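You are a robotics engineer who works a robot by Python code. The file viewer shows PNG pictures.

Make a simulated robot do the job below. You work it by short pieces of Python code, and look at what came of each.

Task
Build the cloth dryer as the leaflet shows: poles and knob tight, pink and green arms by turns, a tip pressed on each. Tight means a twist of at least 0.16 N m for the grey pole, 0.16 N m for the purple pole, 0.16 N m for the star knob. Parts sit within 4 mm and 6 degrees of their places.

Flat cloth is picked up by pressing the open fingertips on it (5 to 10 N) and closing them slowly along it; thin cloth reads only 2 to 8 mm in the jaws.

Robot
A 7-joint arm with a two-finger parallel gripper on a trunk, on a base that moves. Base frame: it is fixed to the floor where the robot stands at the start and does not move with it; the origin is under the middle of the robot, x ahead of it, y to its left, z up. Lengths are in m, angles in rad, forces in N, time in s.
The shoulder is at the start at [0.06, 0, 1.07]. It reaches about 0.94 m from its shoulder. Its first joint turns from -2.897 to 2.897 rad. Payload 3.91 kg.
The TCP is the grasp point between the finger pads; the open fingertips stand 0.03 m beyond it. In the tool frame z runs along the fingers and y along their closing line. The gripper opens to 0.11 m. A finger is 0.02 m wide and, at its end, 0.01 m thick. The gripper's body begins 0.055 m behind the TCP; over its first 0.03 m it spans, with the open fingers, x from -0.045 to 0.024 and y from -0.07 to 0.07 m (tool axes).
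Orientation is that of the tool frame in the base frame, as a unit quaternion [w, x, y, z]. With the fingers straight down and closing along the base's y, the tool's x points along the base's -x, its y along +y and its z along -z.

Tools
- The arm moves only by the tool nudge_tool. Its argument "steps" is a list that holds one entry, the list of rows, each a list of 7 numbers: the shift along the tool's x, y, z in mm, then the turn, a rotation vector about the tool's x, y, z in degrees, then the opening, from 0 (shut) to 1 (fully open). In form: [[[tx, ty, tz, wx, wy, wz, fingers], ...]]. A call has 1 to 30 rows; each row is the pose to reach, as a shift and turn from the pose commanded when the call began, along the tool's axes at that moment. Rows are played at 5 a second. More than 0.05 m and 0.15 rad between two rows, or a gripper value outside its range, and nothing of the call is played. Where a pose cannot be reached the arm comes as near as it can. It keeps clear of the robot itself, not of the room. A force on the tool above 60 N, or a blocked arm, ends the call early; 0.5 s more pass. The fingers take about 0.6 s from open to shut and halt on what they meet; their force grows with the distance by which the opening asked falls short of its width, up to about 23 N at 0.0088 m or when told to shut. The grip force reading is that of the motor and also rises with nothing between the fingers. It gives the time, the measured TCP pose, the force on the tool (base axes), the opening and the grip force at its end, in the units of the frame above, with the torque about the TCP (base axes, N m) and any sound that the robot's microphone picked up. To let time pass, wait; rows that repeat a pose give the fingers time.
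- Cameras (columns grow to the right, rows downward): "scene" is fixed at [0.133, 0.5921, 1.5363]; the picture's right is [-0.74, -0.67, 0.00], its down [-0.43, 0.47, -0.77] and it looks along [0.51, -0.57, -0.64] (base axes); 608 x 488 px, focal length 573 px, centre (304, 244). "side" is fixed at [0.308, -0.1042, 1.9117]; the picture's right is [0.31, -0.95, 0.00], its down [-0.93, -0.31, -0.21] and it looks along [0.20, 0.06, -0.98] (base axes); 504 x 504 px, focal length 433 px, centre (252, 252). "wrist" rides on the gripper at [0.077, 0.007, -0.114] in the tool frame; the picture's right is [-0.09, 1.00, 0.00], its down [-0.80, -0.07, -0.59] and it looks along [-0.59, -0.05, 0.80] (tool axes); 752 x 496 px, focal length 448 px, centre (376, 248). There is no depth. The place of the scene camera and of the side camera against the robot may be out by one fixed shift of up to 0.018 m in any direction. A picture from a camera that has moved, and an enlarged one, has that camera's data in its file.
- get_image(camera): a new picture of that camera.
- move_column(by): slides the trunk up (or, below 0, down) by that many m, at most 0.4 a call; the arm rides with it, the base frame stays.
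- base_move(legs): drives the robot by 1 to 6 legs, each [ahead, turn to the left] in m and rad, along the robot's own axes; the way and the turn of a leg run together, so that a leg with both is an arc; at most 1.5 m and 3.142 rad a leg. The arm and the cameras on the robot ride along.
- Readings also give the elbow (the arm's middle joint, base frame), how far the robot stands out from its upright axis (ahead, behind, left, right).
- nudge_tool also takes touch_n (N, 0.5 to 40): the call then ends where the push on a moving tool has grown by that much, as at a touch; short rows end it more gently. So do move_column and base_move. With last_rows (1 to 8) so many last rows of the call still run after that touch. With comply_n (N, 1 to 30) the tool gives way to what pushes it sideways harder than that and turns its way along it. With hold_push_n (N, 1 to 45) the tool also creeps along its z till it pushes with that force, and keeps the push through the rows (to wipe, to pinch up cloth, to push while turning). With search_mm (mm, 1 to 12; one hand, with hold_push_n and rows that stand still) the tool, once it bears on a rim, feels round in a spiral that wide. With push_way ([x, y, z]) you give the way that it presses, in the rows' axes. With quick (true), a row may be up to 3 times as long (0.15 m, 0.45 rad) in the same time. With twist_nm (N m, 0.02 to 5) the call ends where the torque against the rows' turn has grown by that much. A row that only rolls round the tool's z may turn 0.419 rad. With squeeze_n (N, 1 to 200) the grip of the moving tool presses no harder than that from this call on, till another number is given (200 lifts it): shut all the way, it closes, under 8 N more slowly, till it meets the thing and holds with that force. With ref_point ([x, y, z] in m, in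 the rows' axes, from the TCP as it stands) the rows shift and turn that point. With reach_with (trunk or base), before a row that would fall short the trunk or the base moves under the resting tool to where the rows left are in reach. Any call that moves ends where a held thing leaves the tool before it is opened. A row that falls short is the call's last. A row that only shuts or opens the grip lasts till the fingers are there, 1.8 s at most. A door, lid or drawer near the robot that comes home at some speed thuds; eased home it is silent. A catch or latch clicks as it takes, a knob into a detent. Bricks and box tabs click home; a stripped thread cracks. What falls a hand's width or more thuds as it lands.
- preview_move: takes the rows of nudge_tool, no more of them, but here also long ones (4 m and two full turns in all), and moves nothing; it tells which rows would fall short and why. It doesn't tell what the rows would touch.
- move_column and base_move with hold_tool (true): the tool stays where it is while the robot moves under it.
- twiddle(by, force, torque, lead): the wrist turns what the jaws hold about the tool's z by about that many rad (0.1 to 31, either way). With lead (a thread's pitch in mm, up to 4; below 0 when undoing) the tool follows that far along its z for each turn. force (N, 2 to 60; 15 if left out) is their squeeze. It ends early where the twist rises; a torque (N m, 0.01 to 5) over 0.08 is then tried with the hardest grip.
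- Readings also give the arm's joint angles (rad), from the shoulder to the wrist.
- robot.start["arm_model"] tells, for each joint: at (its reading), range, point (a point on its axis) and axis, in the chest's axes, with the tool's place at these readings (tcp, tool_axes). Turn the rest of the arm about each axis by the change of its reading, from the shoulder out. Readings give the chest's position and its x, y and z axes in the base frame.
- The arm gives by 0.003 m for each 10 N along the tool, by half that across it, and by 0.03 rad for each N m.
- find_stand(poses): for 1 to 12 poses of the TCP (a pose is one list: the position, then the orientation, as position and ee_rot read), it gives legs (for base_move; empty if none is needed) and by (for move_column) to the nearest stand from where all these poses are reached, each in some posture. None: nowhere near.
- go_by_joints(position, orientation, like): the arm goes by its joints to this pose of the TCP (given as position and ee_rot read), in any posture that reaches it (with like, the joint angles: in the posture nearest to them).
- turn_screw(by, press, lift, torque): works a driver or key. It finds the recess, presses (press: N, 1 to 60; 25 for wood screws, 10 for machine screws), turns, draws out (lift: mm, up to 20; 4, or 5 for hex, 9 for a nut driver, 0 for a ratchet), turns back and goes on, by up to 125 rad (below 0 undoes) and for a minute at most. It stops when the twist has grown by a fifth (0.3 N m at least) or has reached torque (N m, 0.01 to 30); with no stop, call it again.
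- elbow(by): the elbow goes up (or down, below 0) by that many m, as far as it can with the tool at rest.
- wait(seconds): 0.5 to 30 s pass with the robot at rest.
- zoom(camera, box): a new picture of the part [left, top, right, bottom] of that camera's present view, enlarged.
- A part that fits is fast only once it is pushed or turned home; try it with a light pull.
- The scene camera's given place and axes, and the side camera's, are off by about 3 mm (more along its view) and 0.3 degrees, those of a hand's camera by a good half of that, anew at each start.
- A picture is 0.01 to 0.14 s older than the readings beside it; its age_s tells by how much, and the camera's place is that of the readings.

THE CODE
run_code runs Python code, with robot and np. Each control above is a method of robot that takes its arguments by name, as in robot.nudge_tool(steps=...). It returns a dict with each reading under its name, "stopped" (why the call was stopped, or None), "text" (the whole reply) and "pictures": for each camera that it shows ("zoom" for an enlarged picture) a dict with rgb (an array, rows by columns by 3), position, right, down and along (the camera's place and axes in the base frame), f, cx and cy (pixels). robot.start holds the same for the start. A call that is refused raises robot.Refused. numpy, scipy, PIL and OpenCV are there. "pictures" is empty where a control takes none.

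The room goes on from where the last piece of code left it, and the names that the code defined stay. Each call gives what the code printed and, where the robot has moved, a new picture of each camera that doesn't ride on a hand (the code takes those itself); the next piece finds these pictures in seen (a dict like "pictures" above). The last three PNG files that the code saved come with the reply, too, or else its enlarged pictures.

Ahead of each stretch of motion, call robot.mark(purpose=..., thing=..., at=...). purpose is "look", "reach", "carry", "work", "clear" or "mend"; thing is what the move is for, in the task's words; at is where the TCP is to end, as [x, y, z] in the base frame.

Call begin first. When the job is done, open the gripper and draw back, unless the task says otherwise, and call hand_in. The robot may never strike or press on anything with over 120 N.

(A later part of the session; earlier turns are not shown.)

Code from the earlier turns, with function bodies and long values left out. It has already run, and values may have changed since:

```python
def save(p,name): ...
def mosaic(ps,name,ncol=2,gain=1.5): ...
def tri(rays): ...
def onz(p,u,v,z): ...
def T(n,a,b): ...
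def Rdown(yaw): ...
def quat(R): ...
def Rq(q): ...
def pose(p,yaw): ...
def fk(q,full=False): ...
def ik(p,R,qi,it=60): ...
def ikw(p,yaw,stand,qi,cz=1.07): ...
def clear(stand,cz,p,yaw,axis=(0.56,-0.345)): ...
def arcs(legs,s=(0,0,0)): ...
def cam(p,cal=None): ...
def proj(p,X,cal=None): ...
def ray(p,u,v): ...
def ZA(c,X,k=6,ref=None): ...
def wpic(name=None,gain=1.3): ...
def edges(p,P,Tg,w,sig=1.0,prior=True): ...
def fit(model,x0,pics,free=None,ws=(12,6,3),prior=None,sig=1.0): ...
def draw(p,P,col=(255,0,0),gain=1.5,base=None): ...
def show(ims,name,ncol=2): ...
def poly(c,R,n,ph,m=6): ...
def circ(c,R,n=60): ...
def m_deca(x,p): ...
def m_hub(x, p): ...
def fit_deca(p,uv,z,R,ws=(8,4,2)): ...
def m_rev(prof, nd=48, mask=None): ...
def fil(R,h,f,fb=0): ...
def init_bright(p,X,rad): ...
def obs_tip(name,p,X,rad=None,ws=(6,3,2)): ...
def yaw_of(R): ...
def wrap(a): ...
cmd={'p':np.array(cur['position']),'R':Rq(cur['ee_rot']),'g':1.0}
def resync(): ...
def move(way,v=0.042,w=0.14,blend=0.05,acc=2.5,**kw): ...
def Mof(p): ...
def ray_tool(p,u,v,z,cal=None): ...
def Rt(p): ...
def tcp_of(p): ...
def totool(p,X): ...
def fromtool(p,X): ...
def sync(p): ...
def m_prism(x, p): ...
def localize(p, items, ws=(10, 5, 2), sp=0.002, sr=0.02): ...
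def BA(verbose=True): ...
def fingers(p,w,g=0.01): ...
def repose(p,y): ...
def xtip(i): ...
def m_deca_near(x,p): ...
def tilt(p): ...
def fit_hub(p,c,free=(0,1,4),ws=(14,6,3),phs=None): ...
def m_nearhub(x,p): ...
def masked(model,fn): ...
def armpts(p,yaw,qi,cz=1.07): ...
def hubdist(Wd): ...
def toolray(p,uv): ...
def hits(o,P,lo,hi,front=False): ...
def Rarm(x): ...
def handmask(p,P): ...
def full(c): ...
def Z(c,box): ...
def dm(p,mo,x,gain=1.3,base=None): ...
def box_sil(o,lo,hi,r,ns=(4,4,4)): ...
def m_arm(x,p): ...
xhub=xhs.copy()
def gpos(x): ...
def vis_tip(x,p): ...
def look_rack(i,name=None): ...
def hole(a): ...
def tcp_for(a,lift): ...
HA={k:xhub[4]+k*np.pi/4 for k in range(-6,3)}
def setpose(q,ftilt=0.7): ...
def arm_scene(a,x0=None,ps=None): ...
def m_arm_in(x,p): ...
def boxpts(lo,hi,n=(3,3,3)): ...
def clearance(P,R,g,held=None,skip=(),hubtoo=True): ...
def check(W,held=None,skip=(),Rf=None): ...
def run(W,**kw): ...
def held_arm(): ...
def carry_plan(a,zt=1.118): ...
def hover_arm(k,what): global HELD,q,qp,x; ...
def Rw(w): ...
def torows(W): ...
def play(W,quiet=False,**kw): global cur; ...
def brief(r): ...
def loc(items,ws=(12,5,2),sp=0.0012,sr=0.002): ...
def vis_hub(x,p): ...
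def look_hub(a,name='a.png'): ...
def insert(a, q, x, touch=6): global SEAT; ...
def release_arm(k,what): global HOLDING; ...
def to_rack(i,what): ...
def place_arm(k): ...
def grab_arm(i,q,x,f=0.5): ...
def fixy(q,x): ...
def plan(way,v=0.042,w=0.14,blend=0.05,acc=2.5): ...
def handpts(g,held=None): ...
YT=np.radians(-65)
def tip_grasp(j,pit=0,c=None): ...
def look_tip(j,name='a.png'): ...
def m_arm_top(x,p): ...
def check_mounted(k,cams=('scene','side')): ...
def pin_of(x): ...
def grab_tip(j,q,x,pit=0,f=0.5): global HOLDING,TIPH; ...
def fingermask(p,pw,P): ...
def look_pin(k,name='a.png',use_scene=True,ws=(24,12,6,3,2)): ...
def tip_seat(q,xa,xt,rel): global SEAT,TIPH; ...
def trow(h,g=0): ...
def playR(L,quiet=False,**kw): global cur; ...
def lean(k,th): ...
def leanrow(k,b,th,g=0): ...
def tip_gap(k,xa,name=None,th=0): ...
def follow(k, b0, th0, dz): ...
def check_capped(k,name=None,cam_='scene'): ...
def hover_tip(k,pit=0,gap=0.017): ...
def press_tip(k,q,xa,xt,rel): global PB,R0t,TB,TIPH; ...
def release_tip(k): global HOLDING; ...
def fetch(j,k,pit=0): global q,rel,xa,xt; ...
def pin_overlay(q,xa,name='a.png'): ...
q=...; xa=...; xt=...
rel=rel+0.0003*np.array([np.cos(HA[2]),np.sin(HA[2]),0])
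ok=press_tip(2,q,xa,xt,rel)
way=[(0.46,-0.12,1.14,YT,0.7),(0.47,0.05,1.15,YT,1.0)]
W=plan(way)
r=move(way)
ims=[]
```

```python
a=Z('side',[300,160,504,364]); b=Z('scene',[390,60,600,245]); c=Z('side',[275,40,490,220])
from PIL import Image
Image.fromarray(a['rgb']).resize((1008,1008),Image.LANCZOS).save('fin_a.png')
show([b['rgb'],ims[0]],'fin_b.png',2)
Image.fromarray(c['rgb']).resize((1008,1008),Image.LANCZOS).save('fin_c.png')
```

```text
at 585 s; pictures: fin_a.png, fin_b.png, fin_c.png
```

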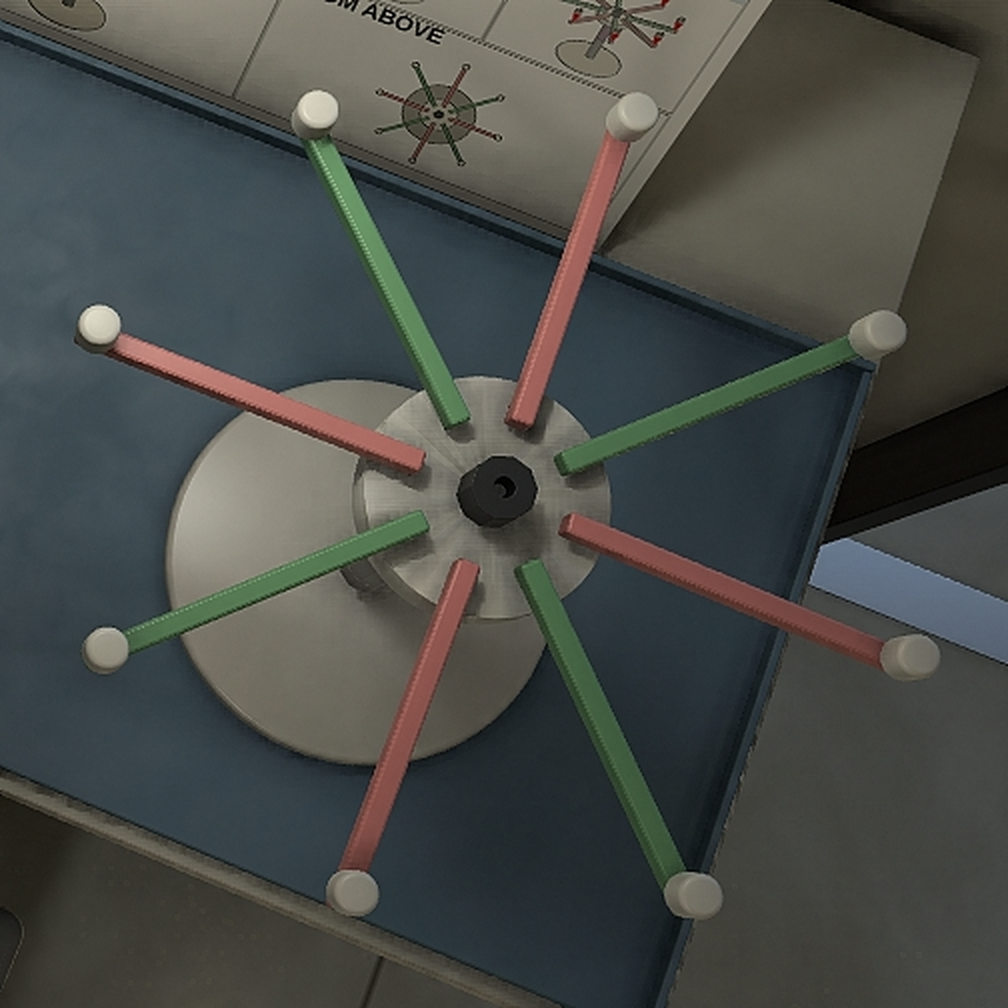

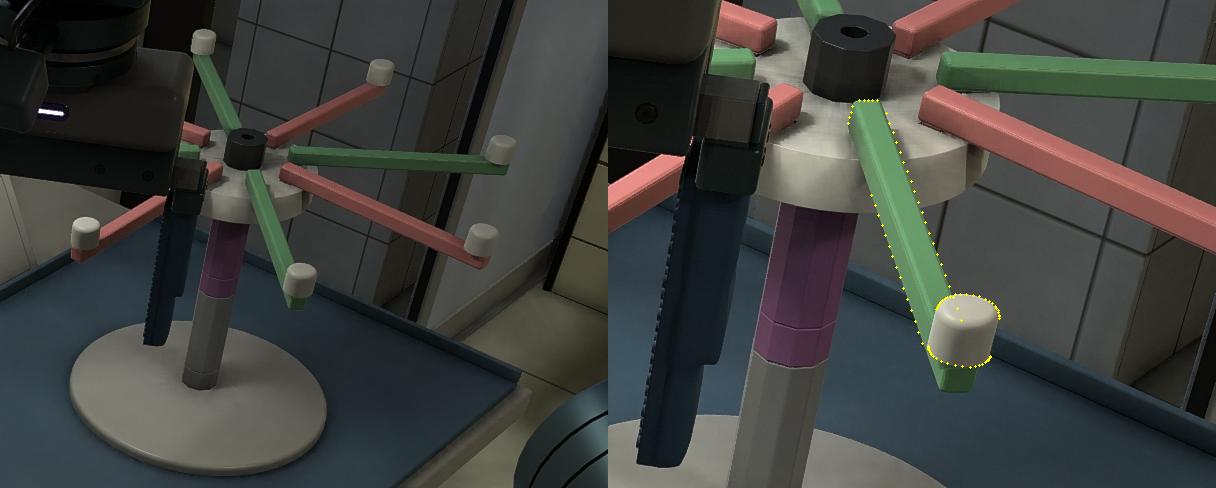

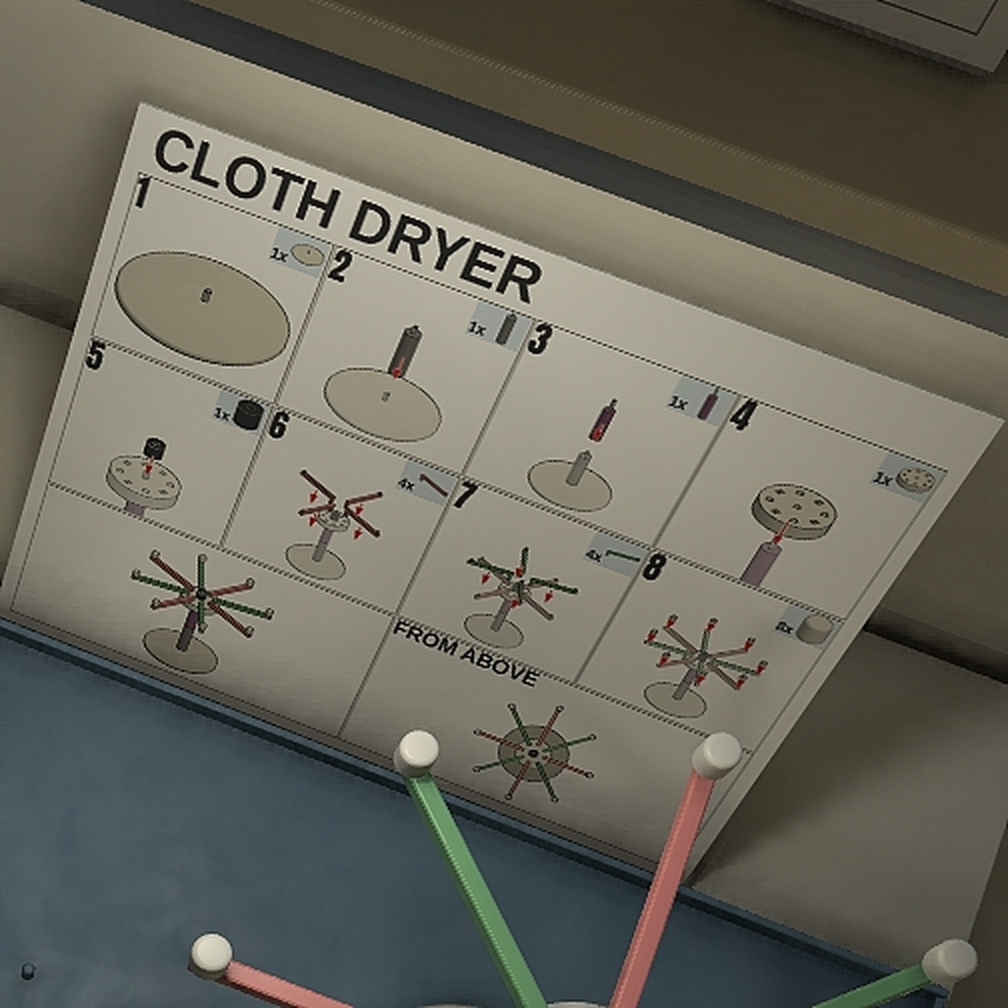

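Request:
hand_in()

```text
Handed in.
```

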